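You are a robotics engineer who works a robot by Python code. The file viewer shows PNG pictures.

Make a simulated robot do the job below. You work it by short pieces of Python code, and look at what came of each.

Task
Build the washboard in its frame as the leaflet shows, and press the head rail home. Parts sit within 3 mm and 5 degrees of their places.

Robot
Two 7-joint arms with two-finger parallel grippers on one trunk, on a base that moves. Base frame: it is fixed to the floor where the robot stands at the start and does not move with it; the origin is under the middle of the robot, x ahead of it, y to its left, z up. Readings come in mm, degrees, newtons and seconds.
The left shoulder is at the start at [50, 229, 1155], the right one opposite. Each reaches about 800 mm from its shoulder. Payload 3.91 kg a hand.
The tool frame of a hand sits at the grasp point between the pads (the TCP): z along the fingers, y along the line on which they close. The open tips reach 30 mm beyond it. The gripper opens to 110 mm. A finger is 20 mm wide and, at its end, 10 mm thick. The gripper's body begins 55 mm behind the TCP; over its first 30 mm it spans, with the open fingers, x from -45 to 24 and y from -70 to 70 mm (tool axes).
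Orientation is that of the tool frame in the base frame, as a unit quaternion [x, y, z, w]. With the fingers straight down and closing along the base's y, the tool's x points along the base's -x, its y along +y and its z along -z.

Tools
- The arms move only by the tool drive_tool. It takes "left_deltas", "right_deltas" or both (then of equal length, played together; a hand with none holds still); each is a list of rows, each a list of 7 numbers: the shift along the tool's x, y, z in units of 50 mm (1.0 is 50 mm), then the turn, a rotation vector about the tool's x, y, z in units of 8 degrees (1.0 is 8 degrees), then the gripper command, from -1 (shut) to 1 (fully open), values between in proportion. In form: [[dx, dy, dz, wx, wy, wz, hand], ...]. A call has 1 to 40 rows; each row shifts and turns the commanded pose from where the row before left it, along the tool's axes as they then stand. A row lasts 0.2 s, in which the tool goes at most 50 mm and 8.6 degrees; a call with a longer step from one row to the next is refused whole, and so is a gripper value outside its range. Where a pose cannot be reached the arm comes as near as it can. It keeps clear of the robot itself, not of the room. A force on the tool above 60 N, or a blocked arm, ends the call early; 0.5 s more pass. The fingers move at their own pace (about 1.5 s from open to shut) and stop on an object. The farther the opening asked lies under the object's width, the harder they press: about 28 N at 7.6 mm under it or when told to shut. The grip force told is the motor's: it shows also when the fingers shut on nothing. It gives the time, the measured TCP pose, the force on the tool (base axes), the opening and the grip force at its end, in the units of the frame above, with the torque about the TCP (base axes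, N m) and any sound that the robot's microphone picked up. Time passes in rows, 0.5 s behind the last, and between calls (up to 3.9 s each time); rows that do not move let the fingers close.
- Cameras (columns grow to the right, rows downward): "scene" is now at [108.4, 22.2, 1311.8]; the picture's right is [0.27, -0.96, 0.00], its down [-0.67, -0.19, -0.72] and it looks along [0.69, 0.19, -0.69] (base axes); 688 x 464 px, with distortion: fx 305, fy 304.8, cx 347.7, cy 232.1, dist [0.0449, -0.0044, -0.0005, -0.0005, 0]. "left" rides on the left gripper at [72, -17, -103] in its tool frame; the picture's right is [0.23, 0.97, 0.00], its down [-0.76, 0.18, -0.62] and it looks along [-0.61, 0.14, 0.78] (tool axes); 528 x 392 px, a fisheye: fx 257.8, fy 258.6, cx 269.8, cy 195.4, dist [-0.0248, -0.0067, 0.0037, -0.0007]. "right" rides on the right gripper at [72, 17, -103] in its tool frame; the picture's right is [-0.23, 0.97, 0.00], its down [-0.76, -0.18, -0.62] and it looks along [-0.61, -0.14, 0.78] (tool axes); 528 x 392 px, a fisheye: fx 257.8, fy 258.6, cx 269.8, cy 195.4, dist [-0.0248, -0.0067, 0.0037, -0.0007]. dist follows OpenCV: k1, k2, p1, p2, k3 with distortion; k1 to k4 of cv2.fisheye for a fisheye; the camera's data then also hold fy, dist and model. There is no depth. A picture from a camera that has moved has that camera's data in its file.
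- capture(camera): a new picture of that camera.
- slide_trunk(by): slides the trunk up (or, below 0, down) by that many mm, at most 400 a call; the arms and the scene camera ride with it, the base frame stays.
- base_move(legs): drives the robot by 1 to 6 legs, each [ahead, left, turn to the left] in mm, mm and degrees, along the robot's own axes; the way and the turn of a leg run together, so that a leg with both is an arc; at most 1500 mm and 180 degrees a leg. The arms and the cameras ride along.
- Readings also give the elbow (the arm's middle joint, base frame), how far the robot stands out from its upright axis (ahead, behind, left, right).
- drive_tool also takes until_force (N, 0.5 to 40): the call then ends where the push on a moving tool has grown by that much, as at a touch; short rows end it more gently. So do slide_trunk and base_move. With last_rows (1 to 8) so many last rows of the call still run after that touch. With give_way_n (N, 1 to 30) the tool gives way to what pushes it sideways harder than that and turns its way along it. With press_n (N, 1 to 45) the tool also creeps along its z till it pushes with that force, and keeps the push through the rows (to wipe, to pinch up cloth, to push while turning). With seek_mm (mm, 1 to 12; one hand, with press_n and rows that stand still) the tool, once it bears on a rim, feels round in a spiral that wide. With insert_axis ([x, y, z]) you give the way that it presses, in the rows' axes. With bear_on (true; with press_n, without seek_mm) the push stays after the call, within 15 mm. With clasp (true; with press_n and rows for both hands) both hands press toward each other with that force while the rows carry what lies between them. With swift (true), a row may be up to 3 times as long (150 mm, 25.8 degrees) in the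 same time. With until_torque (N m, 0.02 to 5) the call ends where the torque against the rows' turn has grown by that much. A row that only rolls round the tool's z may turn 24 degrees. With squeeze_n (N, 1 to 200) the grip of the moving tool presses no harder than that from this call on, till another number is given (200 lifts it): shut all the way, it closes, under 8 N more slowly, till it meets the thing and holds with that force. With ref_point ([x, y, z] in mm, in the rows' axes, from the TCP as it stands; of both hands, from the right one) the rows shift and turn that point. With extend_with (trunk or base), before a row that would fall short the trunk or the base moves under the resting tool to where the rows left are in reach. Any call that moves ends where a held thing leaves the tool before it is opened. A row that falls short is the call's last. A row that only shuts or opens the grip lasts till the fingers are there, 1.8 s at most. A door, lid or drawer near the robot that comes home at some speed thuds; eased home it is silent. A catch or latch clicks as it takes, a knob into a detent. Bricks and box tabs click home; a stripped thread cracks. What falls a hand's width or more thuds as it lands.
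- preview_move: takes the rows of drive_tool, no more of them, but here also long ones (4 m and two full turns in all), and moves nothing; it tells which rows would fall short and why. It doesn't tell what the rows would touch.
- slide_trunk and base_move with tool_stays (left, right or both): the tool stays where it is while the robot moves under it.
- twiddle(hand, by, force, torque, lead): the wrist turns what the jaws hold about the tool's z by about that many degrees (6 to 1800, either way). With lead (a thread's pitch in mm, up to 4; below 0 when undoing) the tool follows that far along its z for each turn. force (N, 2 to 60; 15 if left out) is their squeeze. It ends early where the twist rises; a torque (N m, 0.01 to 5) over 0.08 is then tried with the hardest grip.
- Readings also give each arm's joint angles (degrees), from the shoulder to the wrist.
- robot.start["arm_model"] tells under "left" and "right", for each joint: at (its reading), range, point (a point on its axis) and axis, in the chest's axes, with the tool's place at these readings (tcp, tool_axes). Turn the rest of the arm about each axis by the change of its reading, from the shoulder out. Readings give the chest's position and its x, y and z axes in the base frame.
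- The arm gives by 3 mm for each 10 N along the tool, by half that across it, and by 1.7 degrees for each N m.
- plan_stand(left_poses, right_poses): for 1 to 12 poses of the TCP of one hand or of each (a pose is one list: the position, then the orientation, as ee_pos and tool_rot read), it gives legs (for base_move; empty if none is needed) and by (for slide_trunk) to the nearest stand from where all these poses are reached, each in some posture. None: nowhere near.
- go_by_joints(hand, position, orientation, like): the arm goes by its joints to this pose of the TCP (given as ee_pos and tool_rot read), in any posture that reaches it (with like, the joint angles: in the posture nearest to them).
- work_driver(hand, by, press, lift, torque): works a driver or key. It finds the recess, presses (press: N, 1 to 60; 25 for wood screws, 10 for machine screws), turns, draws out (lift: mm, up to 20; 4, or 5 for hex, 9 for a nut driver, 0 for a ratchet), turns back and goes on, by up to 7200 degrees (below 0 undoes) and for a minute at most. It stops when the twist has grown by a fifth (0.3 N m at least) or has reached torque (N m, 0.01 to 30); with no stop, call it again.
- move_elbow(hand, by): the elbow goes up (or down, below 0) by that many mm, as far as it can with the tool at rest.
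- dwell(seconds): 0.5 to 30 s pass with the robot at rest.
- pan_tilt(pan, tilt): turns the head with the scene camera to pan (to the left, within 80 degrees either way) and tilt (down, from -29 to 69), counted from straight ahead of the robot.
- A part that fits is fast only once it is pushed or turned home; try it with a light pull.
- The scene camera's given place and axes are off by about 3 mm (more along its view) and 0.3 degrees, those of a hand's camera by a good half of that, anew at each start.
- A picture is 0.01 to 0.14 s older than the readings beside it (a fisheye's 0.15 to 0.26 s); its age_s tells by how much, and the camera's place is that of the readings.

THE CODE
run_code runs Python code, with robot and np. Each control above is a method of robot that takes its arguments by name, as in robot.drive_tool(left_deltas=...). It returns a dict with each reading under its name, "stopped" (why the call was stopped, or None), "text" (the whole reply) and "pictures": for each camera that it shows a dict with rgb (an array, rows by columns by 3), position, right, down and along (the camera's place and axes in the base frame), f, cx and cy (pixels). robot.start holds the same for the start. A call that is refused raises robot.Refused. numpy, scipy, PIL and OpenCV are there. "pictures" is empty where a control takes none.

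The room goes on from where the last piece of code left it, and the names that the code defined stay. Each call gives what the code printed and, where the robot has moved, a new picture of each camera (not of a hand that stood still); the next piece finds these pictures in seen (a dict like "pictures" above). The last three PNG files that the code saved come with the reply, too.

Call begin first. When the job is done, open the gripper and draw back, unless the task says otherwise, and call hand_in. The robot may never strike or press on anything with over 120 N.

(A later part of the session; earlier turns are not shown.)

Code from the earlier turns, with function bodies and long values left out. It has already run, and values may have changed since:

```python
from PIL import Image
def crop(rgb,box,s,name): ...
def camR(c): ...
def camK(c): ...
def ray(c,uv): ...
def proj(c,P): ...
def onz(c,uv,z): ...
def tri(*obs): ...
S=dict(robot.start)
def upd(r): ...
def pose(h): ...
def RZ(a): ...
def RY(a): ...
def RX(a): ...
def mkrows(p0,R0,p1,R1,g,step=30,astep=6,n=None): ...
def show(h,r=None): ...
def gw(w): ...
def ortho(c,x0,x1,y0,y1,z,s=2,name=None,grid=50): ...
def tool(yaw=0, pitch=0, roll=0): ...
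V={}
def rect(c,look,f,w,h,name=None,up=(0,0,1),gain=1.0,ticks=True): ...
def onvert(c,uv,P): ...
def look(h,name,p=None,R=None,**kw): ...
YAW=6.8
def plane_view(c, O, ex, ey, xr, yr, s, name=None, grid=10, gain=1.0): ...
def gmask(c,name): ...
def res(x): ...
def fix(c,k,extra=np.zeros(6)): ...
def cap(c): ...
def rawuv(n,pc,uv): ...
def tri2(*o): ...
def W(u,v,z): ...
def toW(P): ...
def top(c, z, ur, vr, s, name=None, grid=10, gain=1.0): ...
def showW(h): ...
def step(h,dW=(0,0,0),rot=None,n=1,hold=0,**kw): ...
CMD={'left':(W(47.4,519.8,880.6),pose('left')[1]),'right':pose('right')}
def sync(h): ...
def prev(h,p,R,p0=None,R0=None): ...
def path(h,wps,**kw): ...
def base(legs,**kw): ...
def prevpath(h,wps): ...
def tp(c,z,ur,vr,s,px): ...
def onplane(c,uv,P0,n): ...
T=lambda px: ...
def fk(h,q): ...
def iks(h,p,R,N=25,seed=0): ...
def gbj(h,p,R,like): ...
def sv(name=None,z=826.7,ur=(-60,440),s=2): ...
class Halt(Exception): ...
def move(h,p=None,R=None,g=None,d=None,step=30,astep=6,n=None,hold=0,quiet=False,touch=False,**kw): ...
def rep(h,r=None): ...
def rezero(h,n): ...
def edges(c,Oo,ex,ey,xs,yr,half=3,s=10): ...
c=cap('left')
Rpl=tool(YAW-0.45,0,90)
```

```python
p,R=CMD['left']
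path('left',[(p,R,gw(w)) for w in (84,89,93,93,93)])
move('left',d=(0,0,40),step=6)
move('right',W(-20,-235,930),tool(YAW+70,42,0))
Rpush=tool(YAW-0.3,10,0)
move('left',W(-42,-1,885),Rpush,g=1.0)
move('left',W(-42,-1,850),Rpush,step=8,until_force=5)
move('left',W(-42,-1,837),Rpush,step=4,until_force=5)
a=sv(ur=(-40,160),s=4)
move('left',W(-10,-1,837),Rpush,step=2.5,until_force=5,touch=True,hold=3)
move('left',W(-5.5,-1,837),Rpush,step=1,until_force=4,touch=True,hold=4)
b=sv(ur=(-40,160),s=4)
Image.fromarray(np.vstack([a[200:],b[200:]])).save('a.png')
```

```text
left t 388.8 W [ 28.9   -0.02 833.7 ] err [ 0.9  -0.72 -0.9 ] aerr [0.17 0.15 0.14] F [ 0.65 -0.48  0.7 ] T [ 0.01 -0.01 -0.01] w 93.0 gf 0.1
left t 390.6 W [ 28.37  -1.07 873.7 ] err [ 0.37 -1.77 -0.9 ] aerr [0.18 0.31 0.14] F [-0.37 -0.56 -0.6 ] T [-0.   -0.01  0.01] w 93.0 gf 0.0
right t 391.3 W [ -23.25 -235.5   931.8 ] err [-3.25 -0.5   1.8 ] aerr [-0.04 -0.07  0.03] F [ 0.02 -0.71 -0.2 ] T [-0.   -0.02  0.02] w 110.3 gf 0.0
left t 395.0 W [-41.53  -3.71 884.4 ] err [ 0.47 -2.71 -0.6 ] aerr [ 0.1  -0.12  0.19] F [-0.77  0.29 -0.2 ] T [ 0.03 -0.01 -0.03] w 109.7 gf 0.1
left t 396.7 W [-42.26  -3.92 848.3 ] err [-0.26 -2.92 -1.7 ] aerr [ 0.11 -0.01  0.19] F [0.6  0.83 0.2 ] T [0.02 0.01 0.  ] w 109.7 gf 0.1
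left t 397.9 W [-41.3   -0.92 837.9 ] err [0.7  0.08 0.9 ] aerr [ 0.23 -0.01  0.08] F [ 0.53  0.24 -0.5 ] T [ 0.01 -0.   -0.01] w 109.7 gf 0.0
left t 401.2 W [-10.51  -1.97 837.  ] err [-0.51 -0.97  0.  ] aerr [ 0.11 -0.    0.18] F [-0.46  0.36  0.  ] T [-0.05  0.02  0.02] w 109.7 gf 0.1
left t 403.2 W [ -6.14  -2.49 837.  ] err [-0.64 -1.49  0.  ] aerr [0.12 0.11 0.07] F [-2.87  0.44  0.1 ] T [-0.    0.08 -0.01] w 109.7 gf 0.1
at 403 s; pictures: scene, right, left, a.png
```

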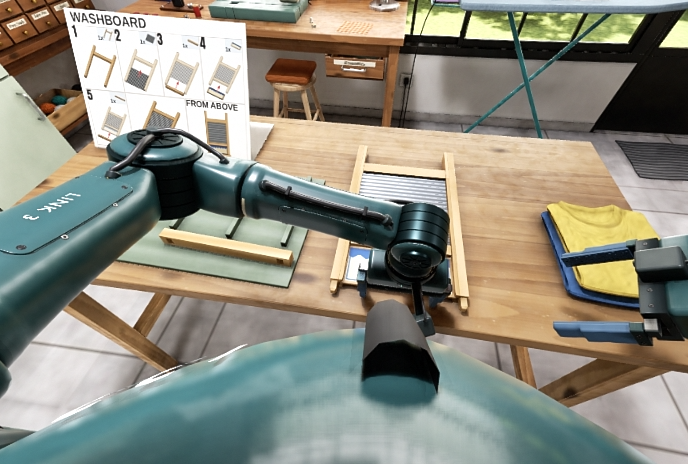

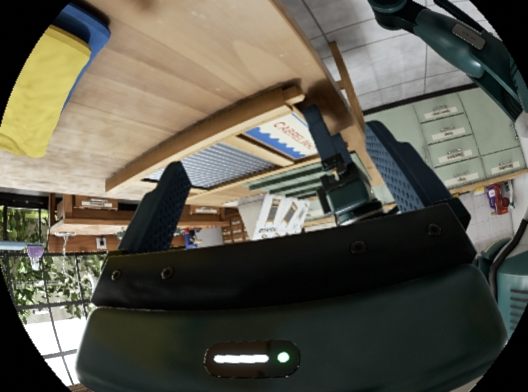

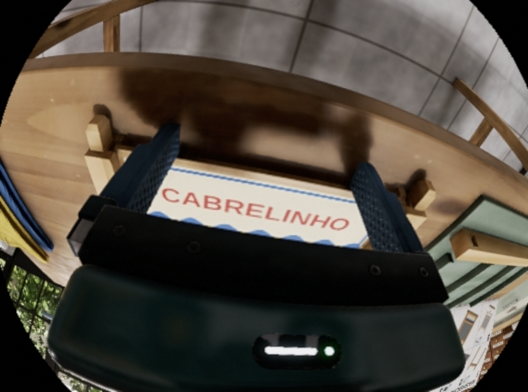

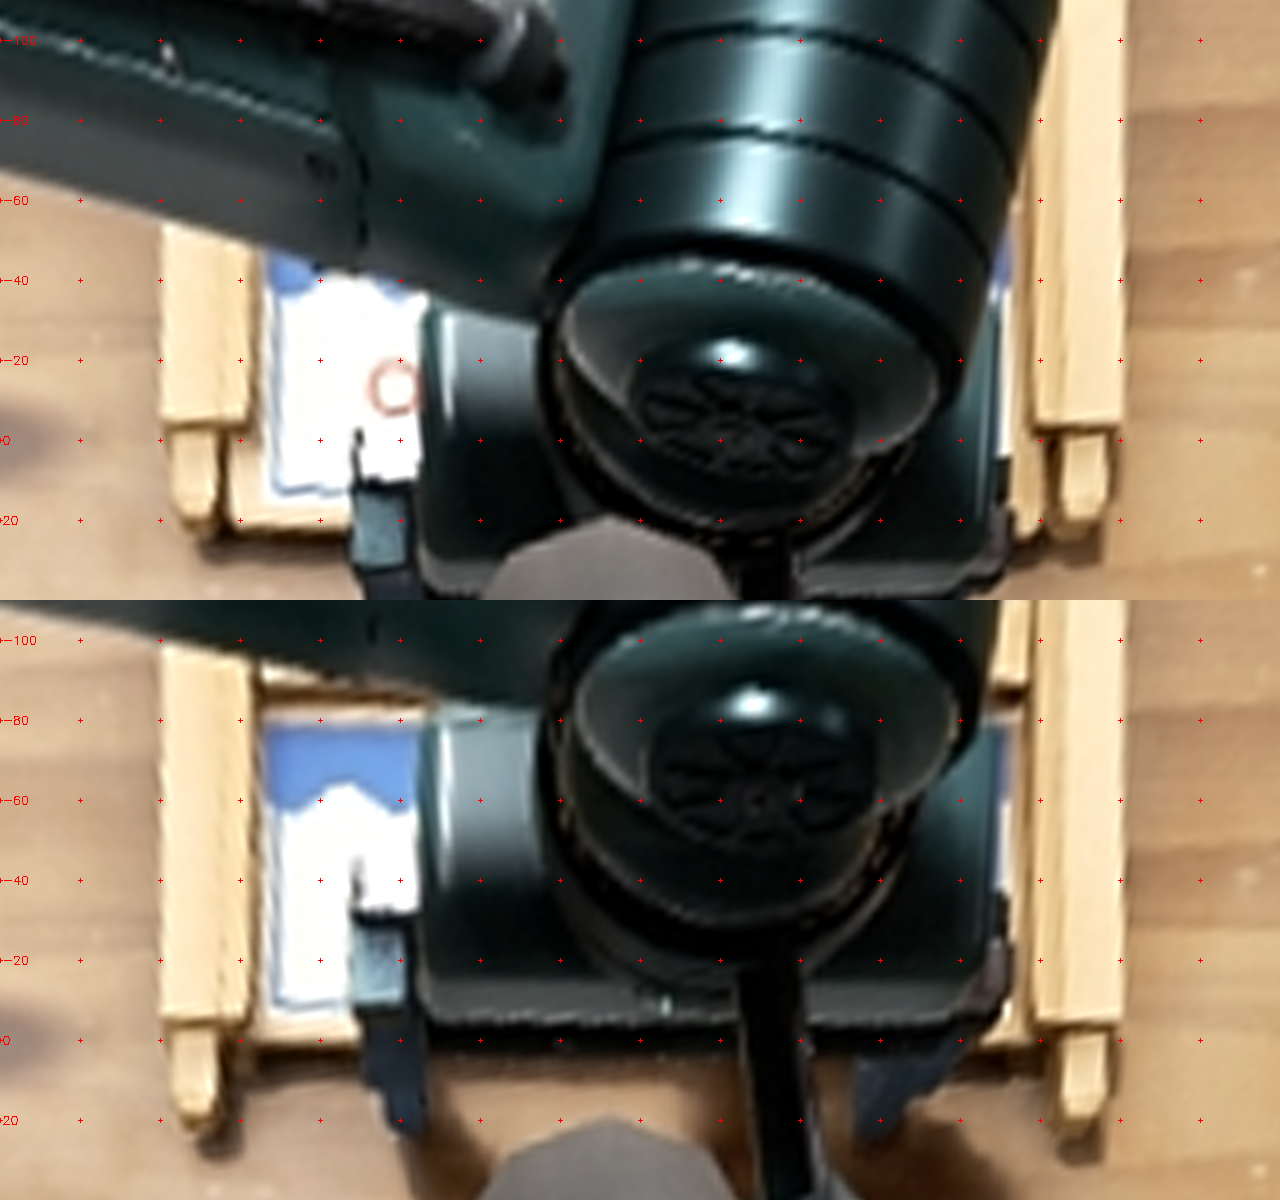

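```python
move('left',d=(-10,0,0),step=4)
move('left',d=(0,0,60),step=15)
look('left','k0',W(10,0,950),tool(YAW,12,0))
top(V['k0'],826.7,(-40,140),(-140,140),4.5,'a.png',10)
look('left','k1',W(50,330,910),tool(YAW,30,0))
look('left','k2',W(50,330,910),tool(YAW,0,90))
look('left','k3',W(60,330,915),tool(YAW,-25,168))
K1=rect(V['k1'],W(50,330,822),550,1400,400);K3=rect(V['k3'],W(50,330,822),550,1400,400)
Image.fromarray(np.vstack([K1['rgb'],K3['rgb']])).save('b.png')
Image.fromarray(np.vstack([top(V[k],834,(15,85),(185,475),4.5,None,10) for k in('k1','k2','k3')])).save('c.png')
```

```text
left t 404.2 W [-16.58  -1.35 836.1 ] err [-1.08 -0.35 -0.9 ] aerr [ 0.21 -0.02  0.31] F [-0.34  0.54 -0.3 ] T [ 0.01  0.01 -0.02] w 109.7 gf 0.0
left t 405.5 W [-14.36  -0.5  895.7 ] err [ 1.14  0.5  -1.3 ] aerr [ 0.22 -0.01  0.19] F [-0.44 -0.35  0.1 ] T [0.04 0.03 0.01] w 109.7 gf 0.1
left t 406.3 W [ 10.72  -1.28 949.6 ] err [ 0.72 -1.28 -0.4 ] aerr [0.18 0.15 0.36] F [ 0.19  0.78 -0.4 ] T [0.02 0.01 0.05] w 109.7 gf 0.1
left t 409.8 W [ 47.8  329.06 911.  ] err [-2.2  -0.94  1.  ] aerr [0.04 0.28 0.21] F [ 0.39 -0.15  0.2 ] T [ 0.01  0.01 -0.01] w 109.7 gf 0.1
left t 414.0 W [ 46.59 329.1  911.7 ] err [-3.41 -0.9   1.7 ] aerr [ 0.08 -0.09  0.42] F [-0.02 -0.2  -0.1 ] T [-0.02 -0.05  0.02] w 109.7 gf 0.0
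left t 417.8 W [ 56.53 328.82 915.8 ] err [-3.47 -1.18  0.8 ] aerr [-0.03  0.21  0.33] F [-0.1   0.01  0.2 ] T [-0.02 -0.01 -0.01] w 109.7 gf 0.1
at 418 s; pictures: scene, left, a.png, b.png, c.png
```

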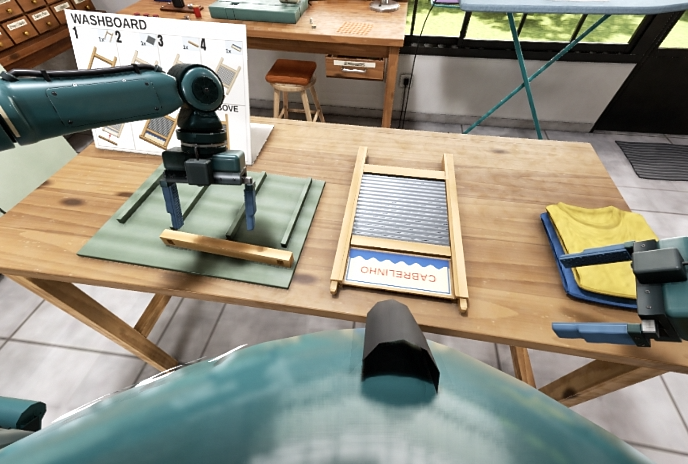

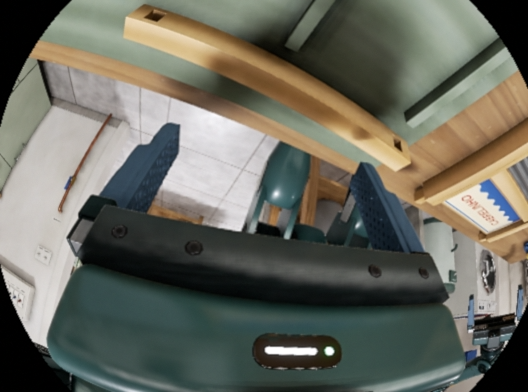

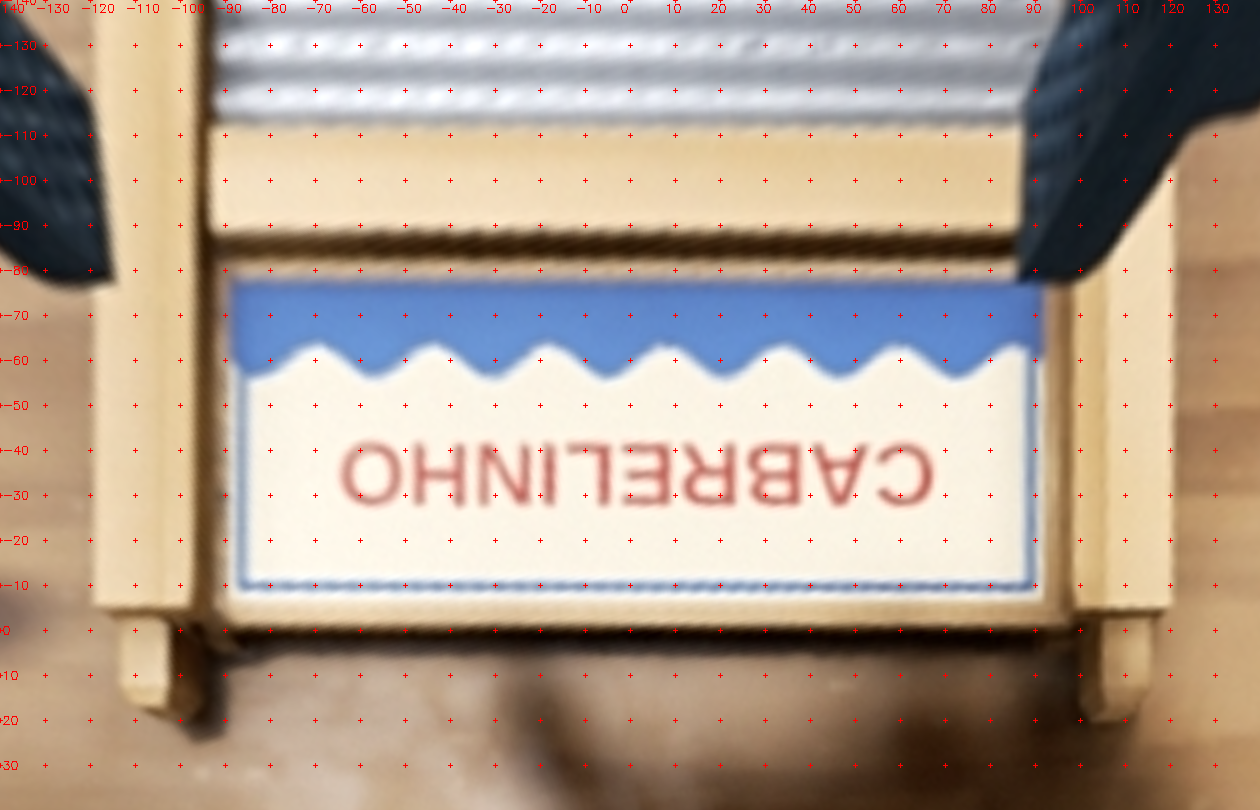

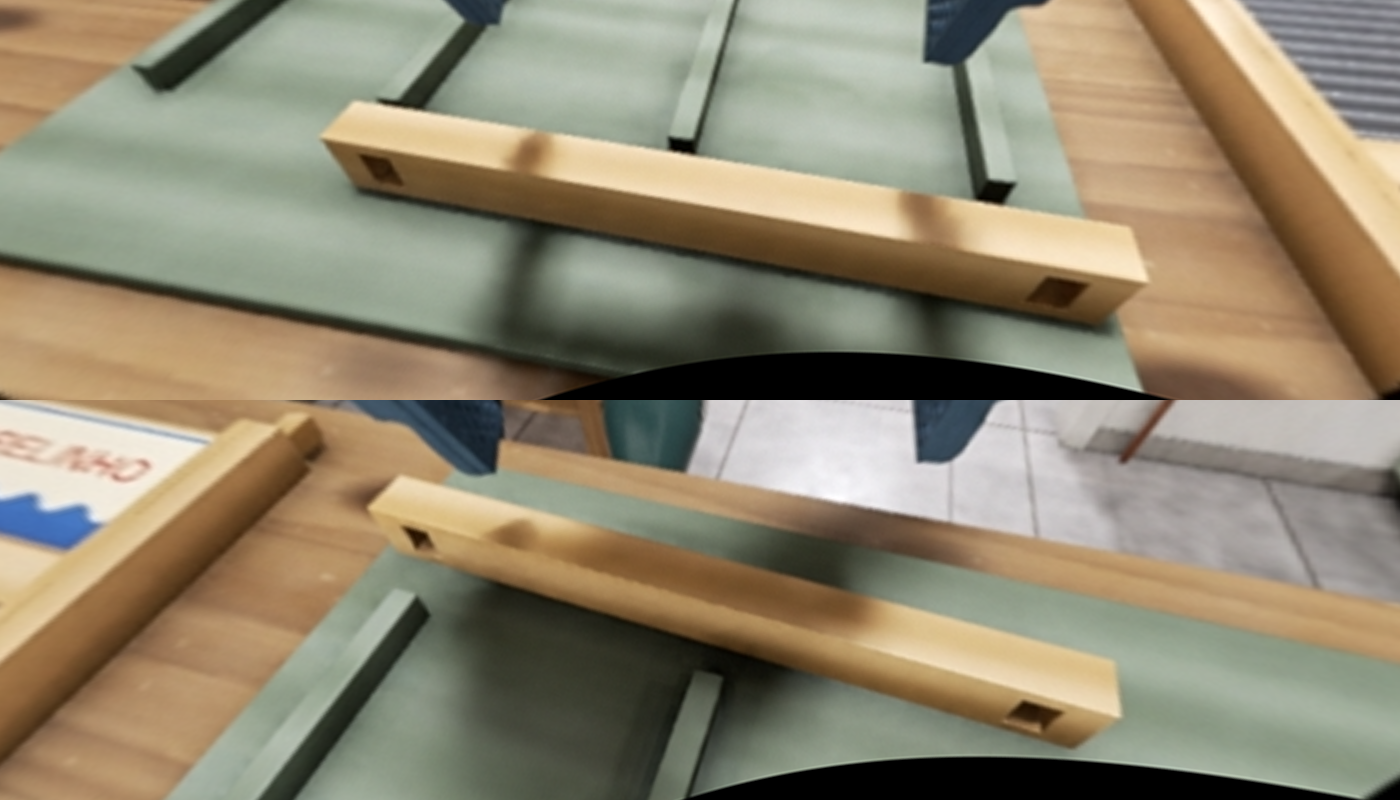

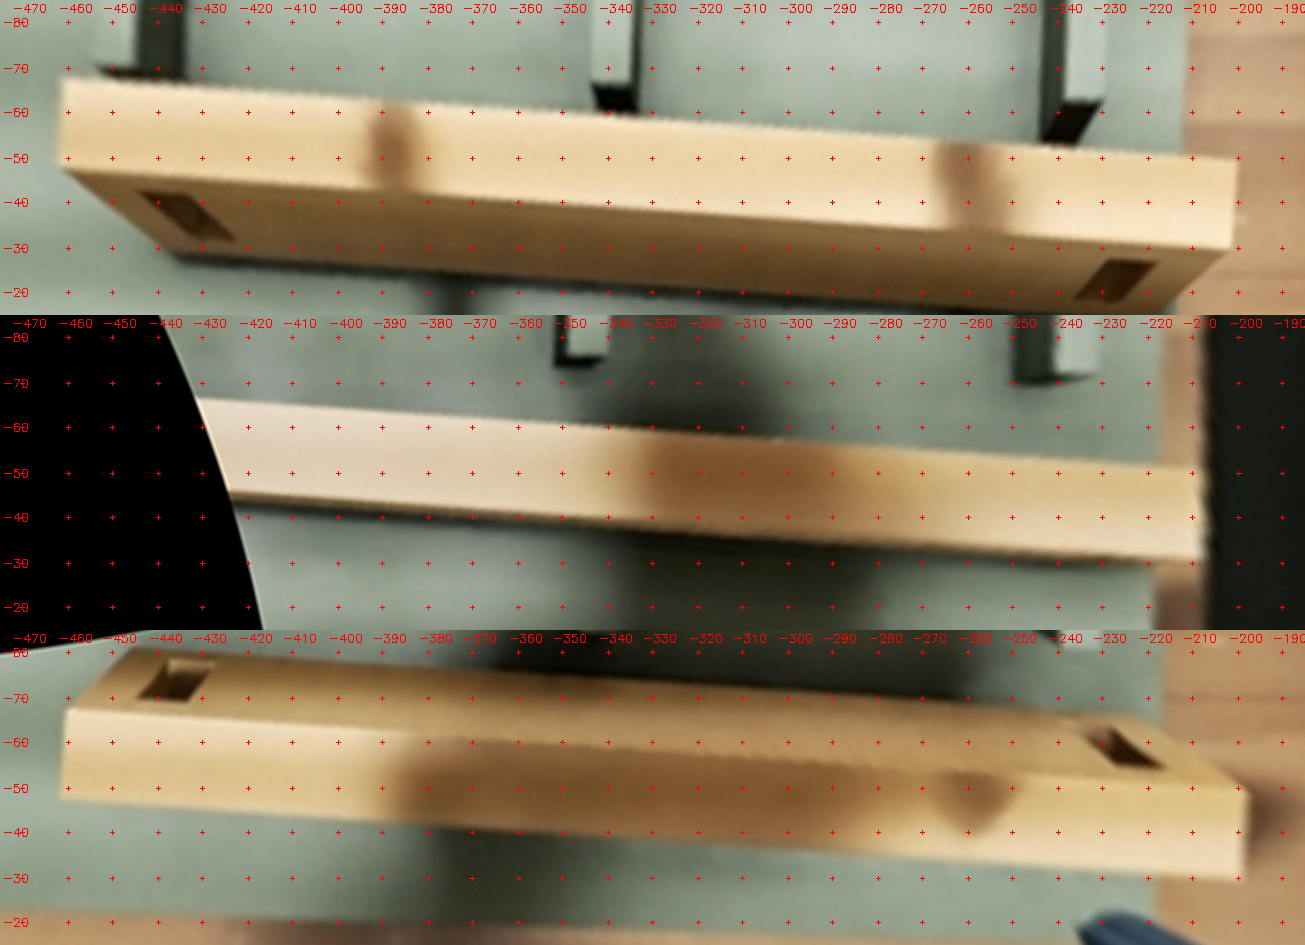

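```python
rezero('left',12)
Rh=tool(YAW-3.85,0,90)
move('left',W(48.7,330.5,915),Rh,g=gw(44))
move('left',W(48.7,330.5,872),Rh,step=12)
c=cap('left'); top(c,834,(15,85),(250,440),6,'a.png',10)
move('left',W(48.7,330.5,845),Rh,step=4,until_force=4)
c=cap('left'); p,R=pose('left')
e=edges(c,p+R.apply([0,0,11]),R.apply([1,0,0]),R.apply([0,1,0]),[25,50,80],(-20,16))
```

```text
rezero [-0.54 -1.23 -0.12  0.12  0.08  0.22]
left t 421.3 W [ 47.13 331.05 915.6 ] err [-1.57  0.55  0.6 ] aerr [-0.12 -0.4   0.29] F [-0.61 -0.03 -0.7 ] T [ 0.03  0.01 -0.02] w 43.8 gf 0.0
left t 422.5 W [ 46.08 331.58 871.5 ] err [-2.62  1.08 -0.5 ] aerr [-0.1  -0.23  0.13] F [ 0.56 -0.37  0.1 ] T [ 0.02 -0.    0.01] w 43.8 gf 0.0
left t 424.4 W [ 47.56 331.3  851.9 ] err [-1.14  0.8   0.  ] aerr [-0.1  -0.23  0.13] F [-1.16  0.44  0.3 ] T [0.03 0.03 0.03] w 43.7 gf 0.0
   > stopped in row 7 (left hand): the force on the tool changed by as much as was asked; the commanded pose now lies on the row's line, as far along as the tool got
Traceback (most recent call last):
  File "code91", line 7, in <module>
    move('left',W(48.7,330.5,845),Rh,step=4,until_force=4)
    ~~~~^^^^^^^^^^^^^^^^^^^^^^^^^^^^^^^^^^^^^^^^^^^^^^^^^^
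  File "code64", line 13, in move
    if 'out of reach' in r['text'] or (r['stopped'] and not (touch and 'as much as was asked' in r['text'])): raise Halt(r['stopped'] or 'fell short')
                                                                                                              ^^^^^^^^^^^^^^^^^^^^^^^^^^^^^^^^^^^^^^^^
Halt: stopped in row 7 (left hand): the force on the tool changed by as much as was asked; the commanded pose now lies on the row's line, as far along as the tool got
at 424 s; pictures: scene, left, a.png
```

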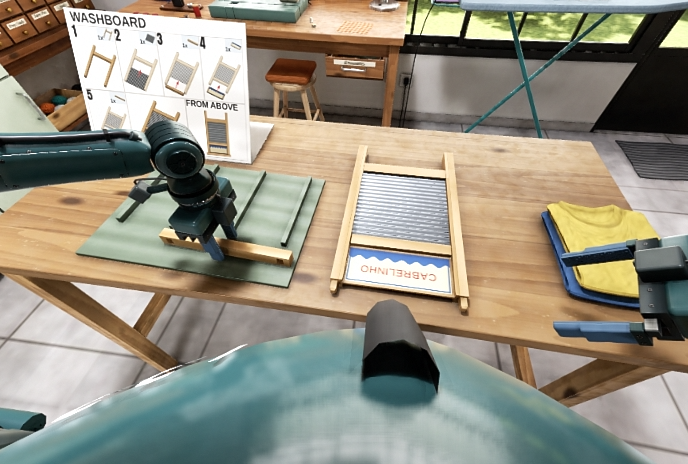

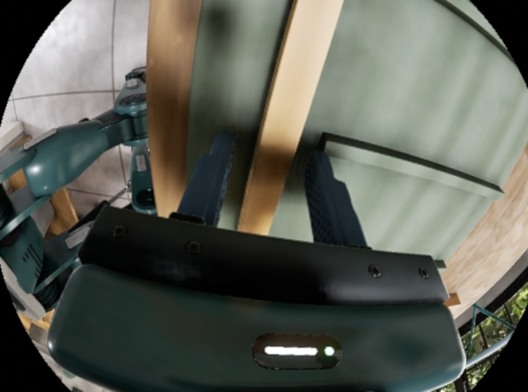

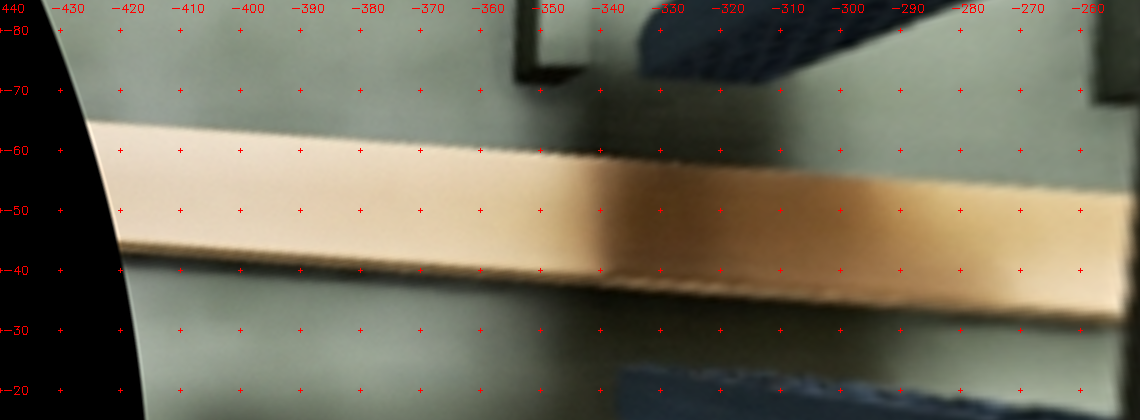

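```python
move('left',d=(0,0,4),n=2)
p,R=CMD['left']
path('left',[(p,R,gw(w)) for w in (36,30,28,28)])
move('left',W(48.5,330.5,845),Rh,step=2,until_force=4)
c=cap('left'); p,R=pose('left')
e=edges(c,p+R.apply([0,0,11]),R.apply([1,0,0]),R.apply([0,1,0]),[25,50,80],(-20,16))
```

```text
left t 425.0 W [ 47.39 330.72 857.7 ] err [-1.31  0.22  1.8 ] aerr [-0.19 -0.31  0.13] F [0.4  0.86 1.  ] T [0.02 0.02 0.02] w 43.8 gf 0.0
left t 426.7 W [ 47.46 331.31 857.  ] err [-1.24  0.81  1.1 ] aerr [-0.16  0.02  0.05] F [ 0.02  0.2  -0.6 ] T [-0.03  0.01  0.01] w 27.8 gf 0.1
left t 428.3 W [ 47.05 331.26 846.2 ] err [-1.45  0.76  1.2 ] aerr [-0.15  0.18  0.05] F [-0.23 -0.27  0.2 ] T [ 0.01 -0.    0.01] w 27.8 gf 0.1
25 [(-10.2, 75), (-8.4, 142), (11.4, 178)]
50 [(-12.3, 72), (-10.0, 97), (-8.3, 165), (11.5, 108)]
80 [(-12.2, 75), (-9.8, 97), (-8.0, 188), (11.7, 118)]
at 428 s; pictures: scene, left
```

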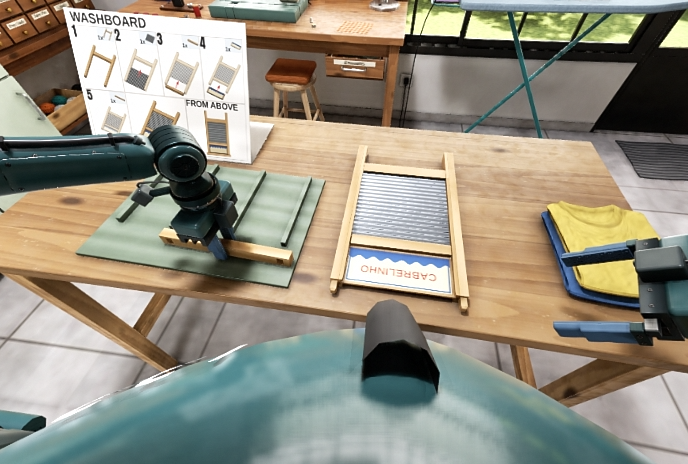

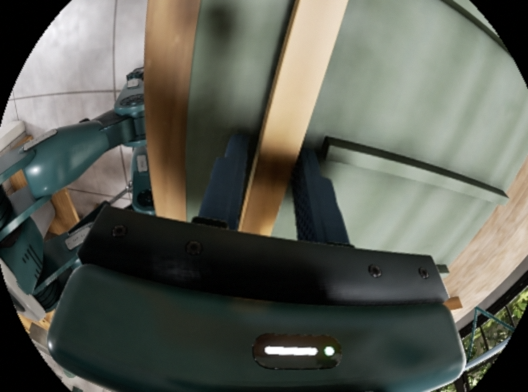

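```python
p,R=CMD['left']
path('left',[(p,R,gw(w)) for w in (24,20,14,5,0,0)])
move('left',d=(0,0,20),step=5)
move('left',d=(-10,0,25),step=10,hold=3)
Rh=tool(YAW-0.3,0,90)
rep('right')
move('left',W(-36,-1,885),Rh,step=25)
move('left',W(-36,-1,852),Rh,step=6,until_force=5)
move('left',W(-34,-1,840),Rh,step=3,until_force=4)
s=cap('scene'); top(s,827,(-70,40),(-160,160),4,'a.png',10);
```

```text
left t 429.9 W [ 47.15 331.25 846.2 ] err [-1.35  0.75  1.2 ] aerr [-0.16  0.02  0.05] F [ 0.84  0.3  -0.2 ] T [ 0.03 -0.04  0.02] w 19.2 gf 27.5
left t 431.2 W [ 47.53 331.   867.7 ] err [-0.97  0.5   2.7 ] aerr [-0.16  0.02  0.05] F [ 0.74  0.31 -0.5 ] T [-0.02  0.01  0.02] w 19.2 gf 28.3
left t 432.4 W [ 35.84 331.79 891.5 ] err [-2.66  1.29  1.5 ] aerr [-0.16  0.02  0.05] F [-0.11 -0.09 -1.3 ] T [ 0.02  0.03 -0.01] w 19.2 gf 28.2
right t 432.4 W [ -23.21 -235.21  932.1 ] err [-3.21 -0.21  2.1 ] aerr [-0.13 -0.    0.14] F [-0.74 -1.12 -0.4 ] T [-0.01  0.    0.  ] w 110.3 gf 0.0
left t 435.7 W [-37.28  -0.99 885.4 ] err [-1.28  0.01  0.4 ] aerr [-0.16  0.01 -0.18] F [-0.1   0.01 -0.8 ] T [-0.02  0.    0.  ] w 19.2 gf 27.7
left t 437.4 W [-35.84  -0.76 851.4 ] err [ 0.16  0.24 -0.6 ] aerr [-0.16  0.01 -0.18] F [ 0.76 -0.39 -1.5 ] T [-0.01  0.01  0.01] w 19.2 gf 28.5
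left t 438.7 W [-34.29  -1.25 840.2 ] err [-0.29 -0.25  0.2 ] aerr [-0.09 -0.08 -0.18] F [-0.16  0.32 -1.8 ] T [ 0.01 -0.01  0.01] w 19.2 gf 27.5
at 439 s; pictures: scene, left, a.png
```

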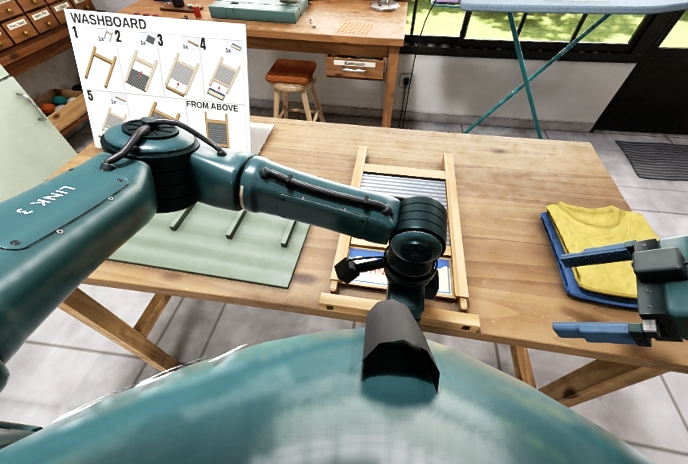

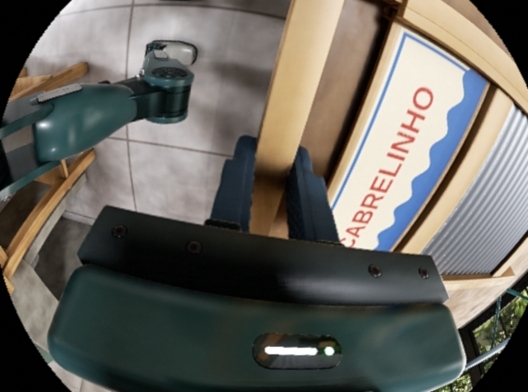

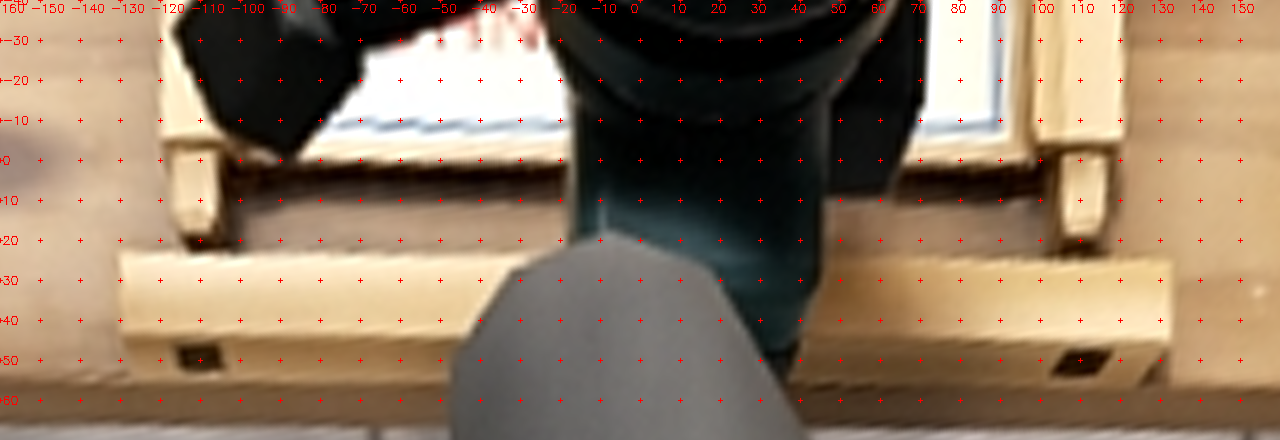

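```python
move('left',W(-30,-0.5,840),Rh,n=3,until_force=4)
move('left',d=(0,0,-7),step=0.7,until_force=3,touch=True)
upd(robot.dwell(seconds=0.7)); rep('left')
look('right','j0',W(40,-215,915),tool(YAW+85,40,0))
J0=rect(V['j0'],W(-15,-100,815),1600,1200,700,'b.png',gain=1.2)
s=cap('scene'); top(s,826.7,(-70,40),(-160,160),4,'a.png',10);
```

```text
left t 439.7 W [-31.19  -0.61 840.  ] err [-1.19 -0.11  0.  ] aerr [-0.16  0.01 -0.18] F [-0.26  0.33 -1.1 ] T [-0.01  0.01  0.01] w 19.2 gf 27.8
left t 441.9 W [-31.37   0.42 837.5 ] err [-1.37  0.92  0.  ] aerr [-0.25 -0.07 -0.18] F [0.31 0.06 0.4 ] T [0.02 0.03 0.01] w 19.2 gf 27.7
   > stopped in row 8 (left hand): the force on the tool changed by as much as was asked; the commanded pose now lies on the row's line, as far along as the tool got
left t 442.6 W [-31.27   0.41 837.5 ] err [-1.27  0.91  0.  ] aerr [-0.25 -0.07 -0.18] F [ 0.15  0.39 -1.  ] T [ 0.05  0.01 -0.01] w 19.2 gf 27.9
right t 443.6 W [  35.98 -214.27  915.4 ] err [-4.02  0.73  0.4 ] aerr [-0.26 -0.26  0.17] F [-0.26 -0.47 -0.3 ] T [-0.01  0.    0.02] w 110.3 gf 0.1
at 444 s; pictures: scene, right, left, b.png, a.png
```

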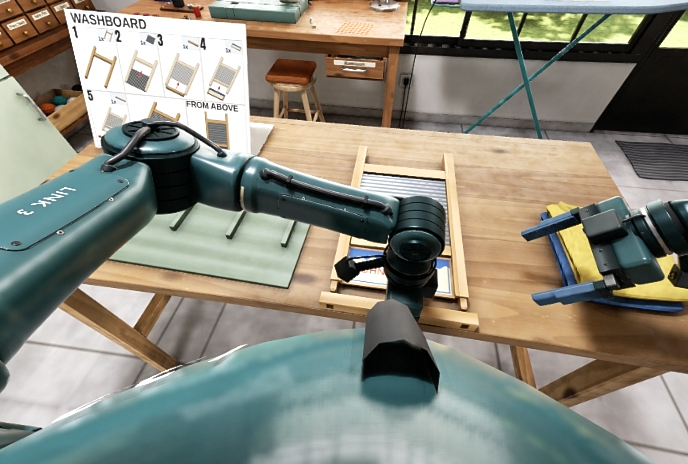

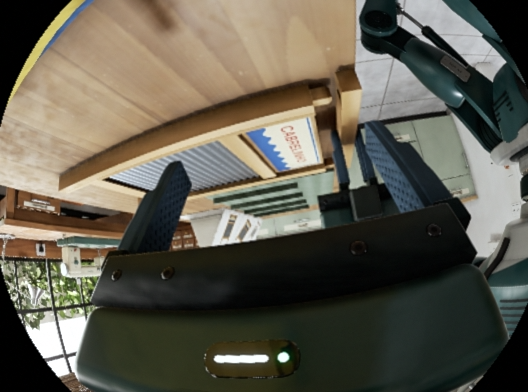

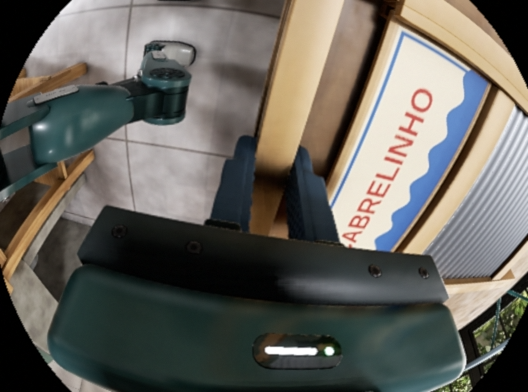

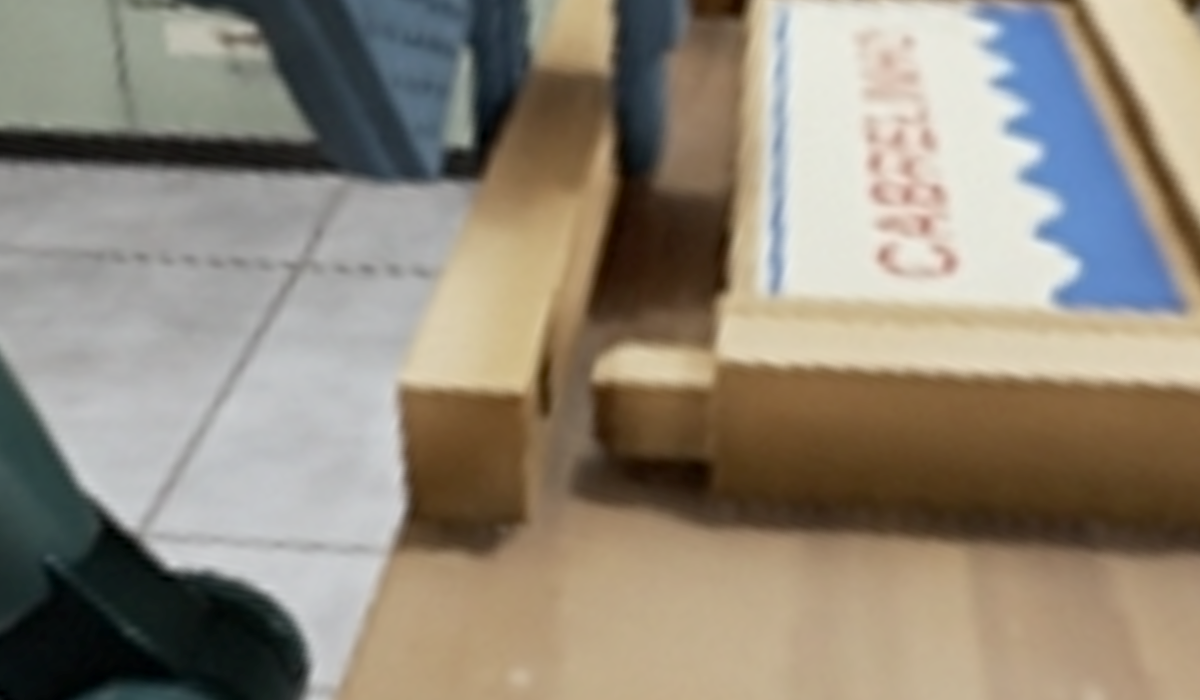

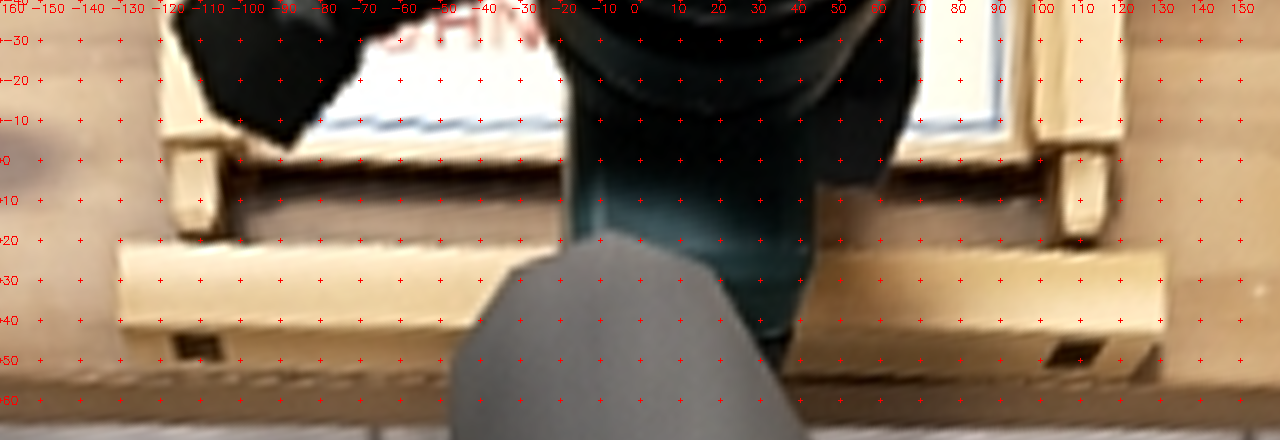

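```python
move('left',d=(14,0,0.2),step=1.0,until_force=5,touch=True,hold=4)
upd(robot.dwell(seconds=0.7)); rep('left')
look('right','j1')
J0=rect(V['j1'],W(-15,-100,815),1600,1200,700,'b.png',gain=1.2)
s=cap('scene'); top(s,826.7,(-70,40),(-160,160),4,'a.png',10);
```

```text
left t 448.1 W [-18.4    1.09 836.8 ] err [-2.4   1.59 -0.9 ] aerr [-0.25 -0.07 -0.34] F [0.84 0.3  0.2 ] T [-0.   -0.01 -0.01] w 19.2 gf 27.9
left t 448.8 W [-18.5   1.1 836.8] err [-2.5  1.6 -0.9] aerr [-0.25 -0.07 -0.34] F [-0.27  1.14  0.8 ] T [ 0.05 -0.02  0.  ] w 19.2 gf 27.9
at 449 s; pictures: scene, left, b.png, a.png
```

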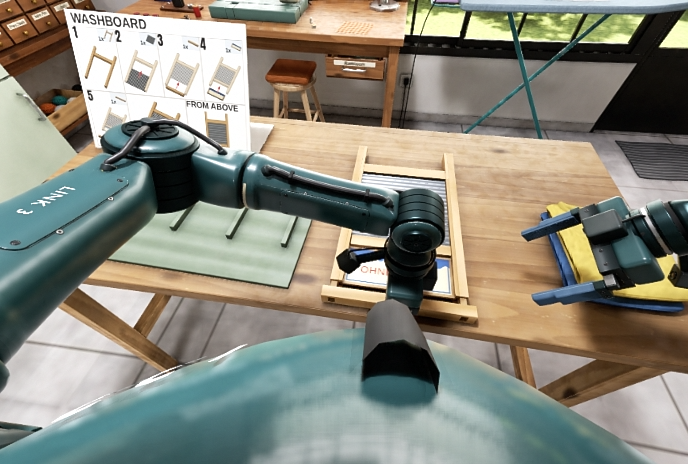

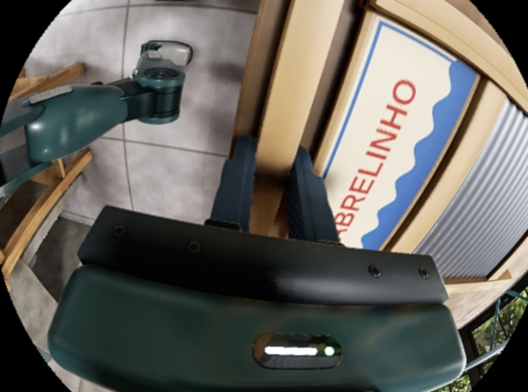

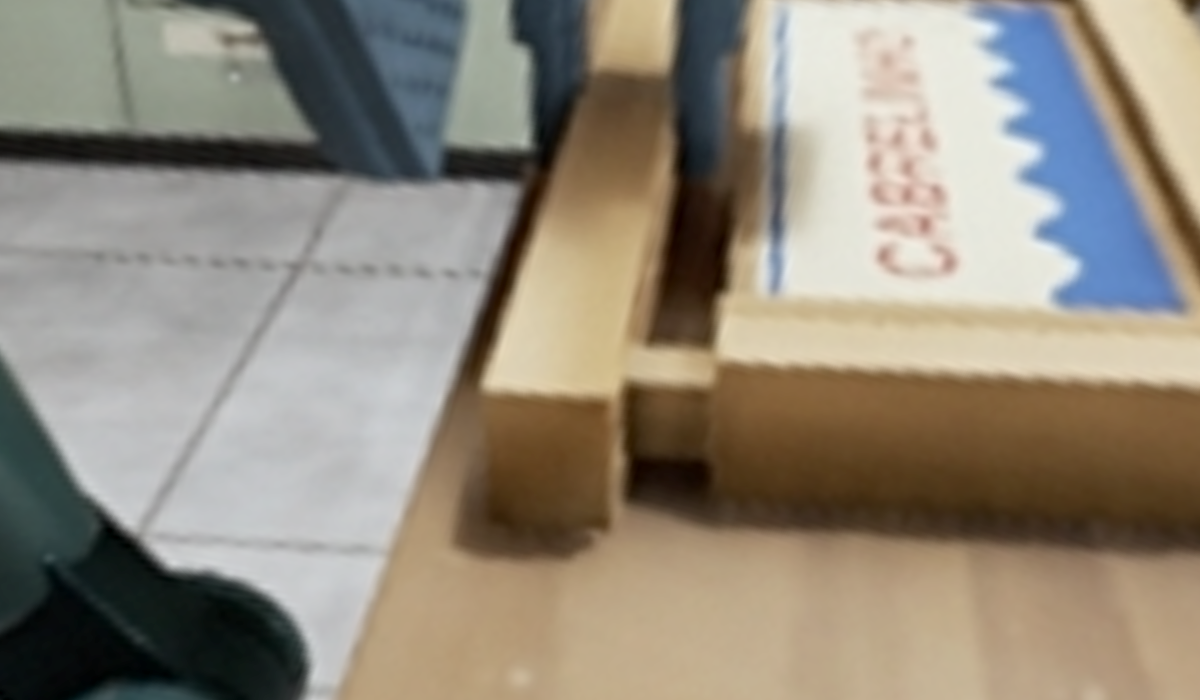

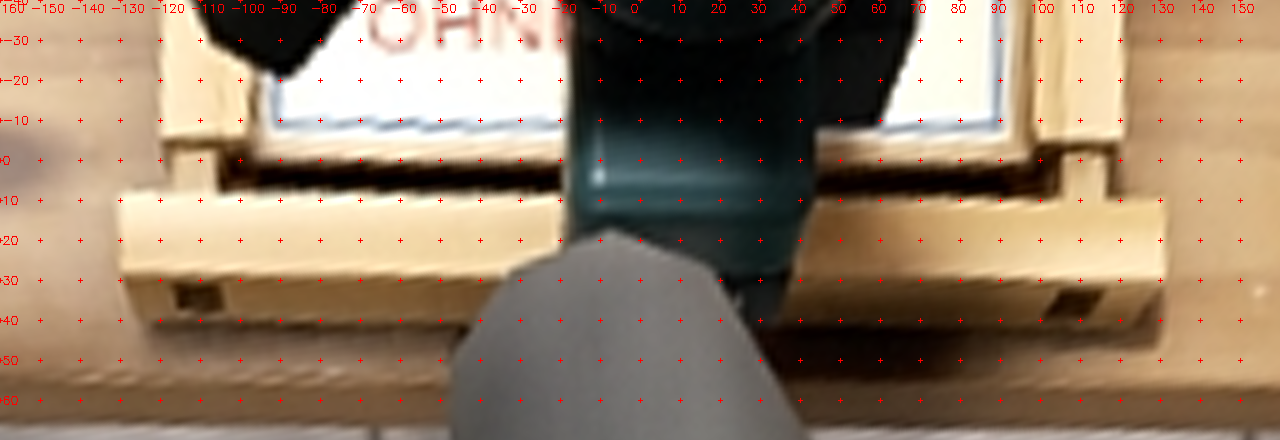

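```python
p,R=CMD['left']
path('left',[(p,R,gw(w)) for w in (16,21,25,25,25)])
move('left',d=(0,0,35),step=4,until_force=5)
move('left',W(-10,150,960),tool(YAW,5,45))
move('right',W(60,-260,990),tool(YAW+45,25,0))
print(S['right_joint angles'],S['left_joint angles'])
s=cap('scene'); top(s,826.7,(-70,440),(-160,160),2.4,'a.png',20);
```

```text
left t 450.6 W [-18.61   1.01 836.8 ] err [-2.61  1.51 -0.9 ] aerr [-0.16  0.01  0.23] F [-0.19  0.12 -0.4 ] T [0.   0.02 0.01] w 25.3 gf 0.1
left t 452.8 W [-16.45   0.55 870.7 ] err [-0.45  1.05 -2.  ] aerr [-0.16  0.01  0.23] F [-0.33 -0.26  0.5 ] T [-0.01 -0.01 -0.02] w 25.3 gf 0.1
left t 454.7 W [-12.65 152.37 959.6 ] err [-2.65  2.37 -0.4 ] aerr [-0.2  -0.13 -0.02] F [-0.35 -0.36 -0.7 ] T [0.03 0.03 0.02] w 25.3 gf 0.0
right t 456.8 W [  56.59 -260.23  993.3 ] err [-3.41 -0.23  3.3 ] aerr [-0.18  0.13  0.27] F [ 0.44  1.16 -0.5 ] T [-0.01 -0.02  0.  ] w 110.3 gf 0.1
[56.1, 76.3, -50.4, 117.8, 89.0, -74.5, -6.6] [85.6, 38.7, -87.0, 124.2, 82.2, -91.6, 39.9]
at 457 s; pictures: scene, right, left, a.png
```

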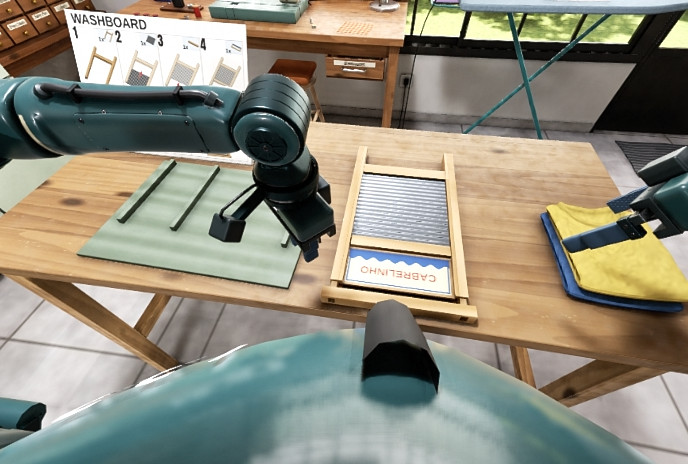

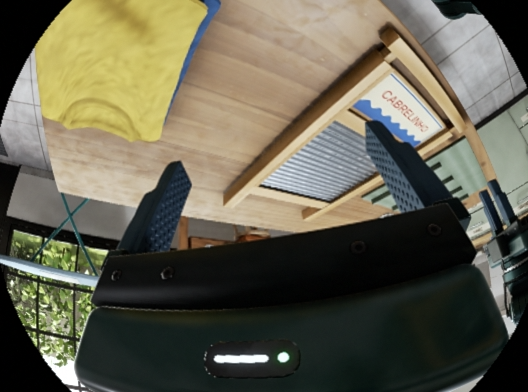

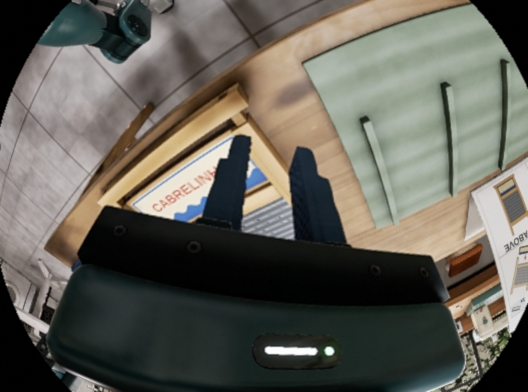

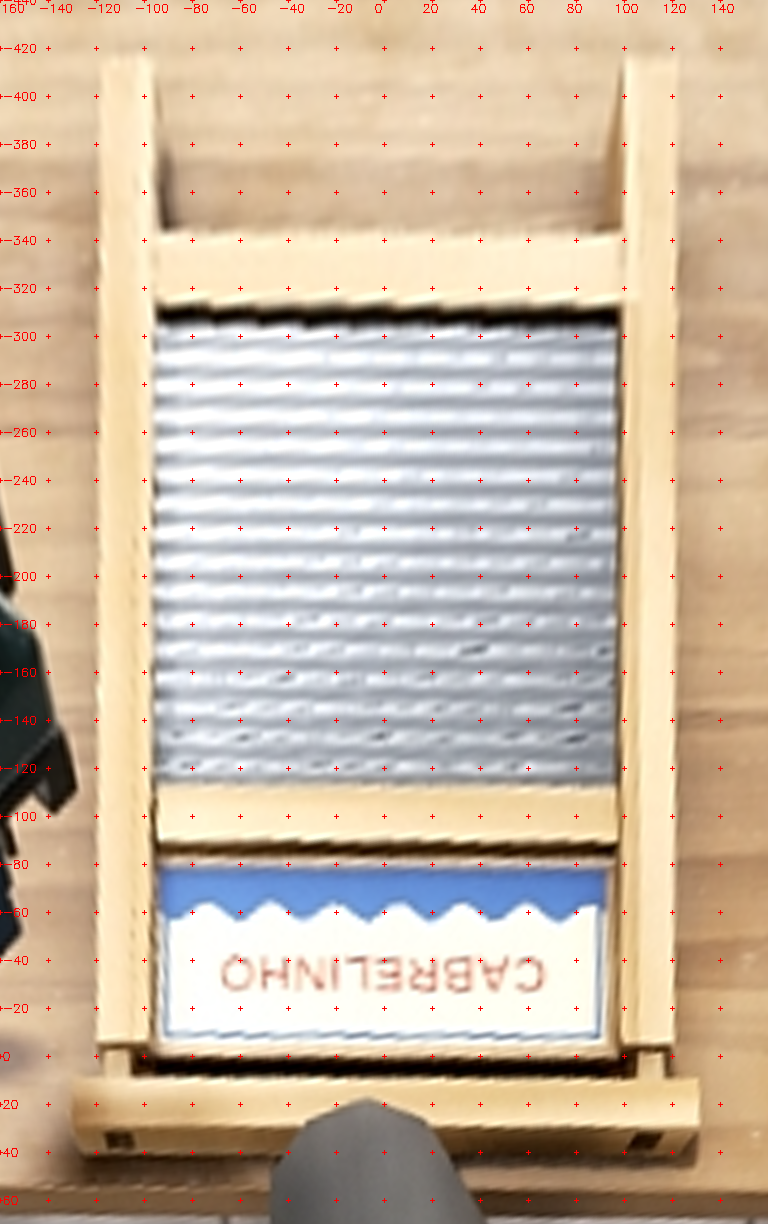

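```python
cp0=list(S['chest position']); print(toW(cp0))
Rback=tool(YAW-0.3,15,0)
for cu,cv,cz in [(-320,110,1150),(-310,60,1120)]:
    S['chest position']=list(W(cu,cv,cz)); print('stand',cu,cv,cz)
    o1=iks('right',W(358,-2,839),Rback,12); print(); o2=iks('left',W(-50,-1,837),Rpush,12)
S['chest position']=cp0
```

```text
[-376.11   40.01 1158.8 ]
stand -320 110 1150
  margin 24 [ 74.   2. -75.  26.  64. -69.  26.] elbow [  31. -107. 1071.]
  margin 20 [ 67.  -3. -39.  26.  29. -75.  20.] elbow [  22.  -89. 1046.]
  margin 20 [  78.    2.  -93.   26.  -99.   65. -152.] elbow [  35. -108. 1086.]

  margin 17 [ 64.  -6. -96. 104.  55. -97. 109.] elbow [   3.  287. 1014.]
  margin 14 [  78.   -9. -106.  104. -114.   84.  -64.] elbow [  25.  274. 1083.]
stand -310 60 1120
  margin 22 [  81.   -1.  -94.   30.  -99.   68. -146.] elbow [  47. -141. 1072.]
  margin 21 [ 77.  -2. -78.  30.  65. -72.  33.] elbow [  44. -139. 1056.]
  margin 17 [ 69.  -6. -43.  30.  31. -79.  26.] elbow [  33. -121. 1024.]

  margin 21 [  88.   -2. -107.  117. -109.   81.  -58.] elbow [  47.  259. 1101.]
at 457 s; pictures: none, as the robot has not moved
```

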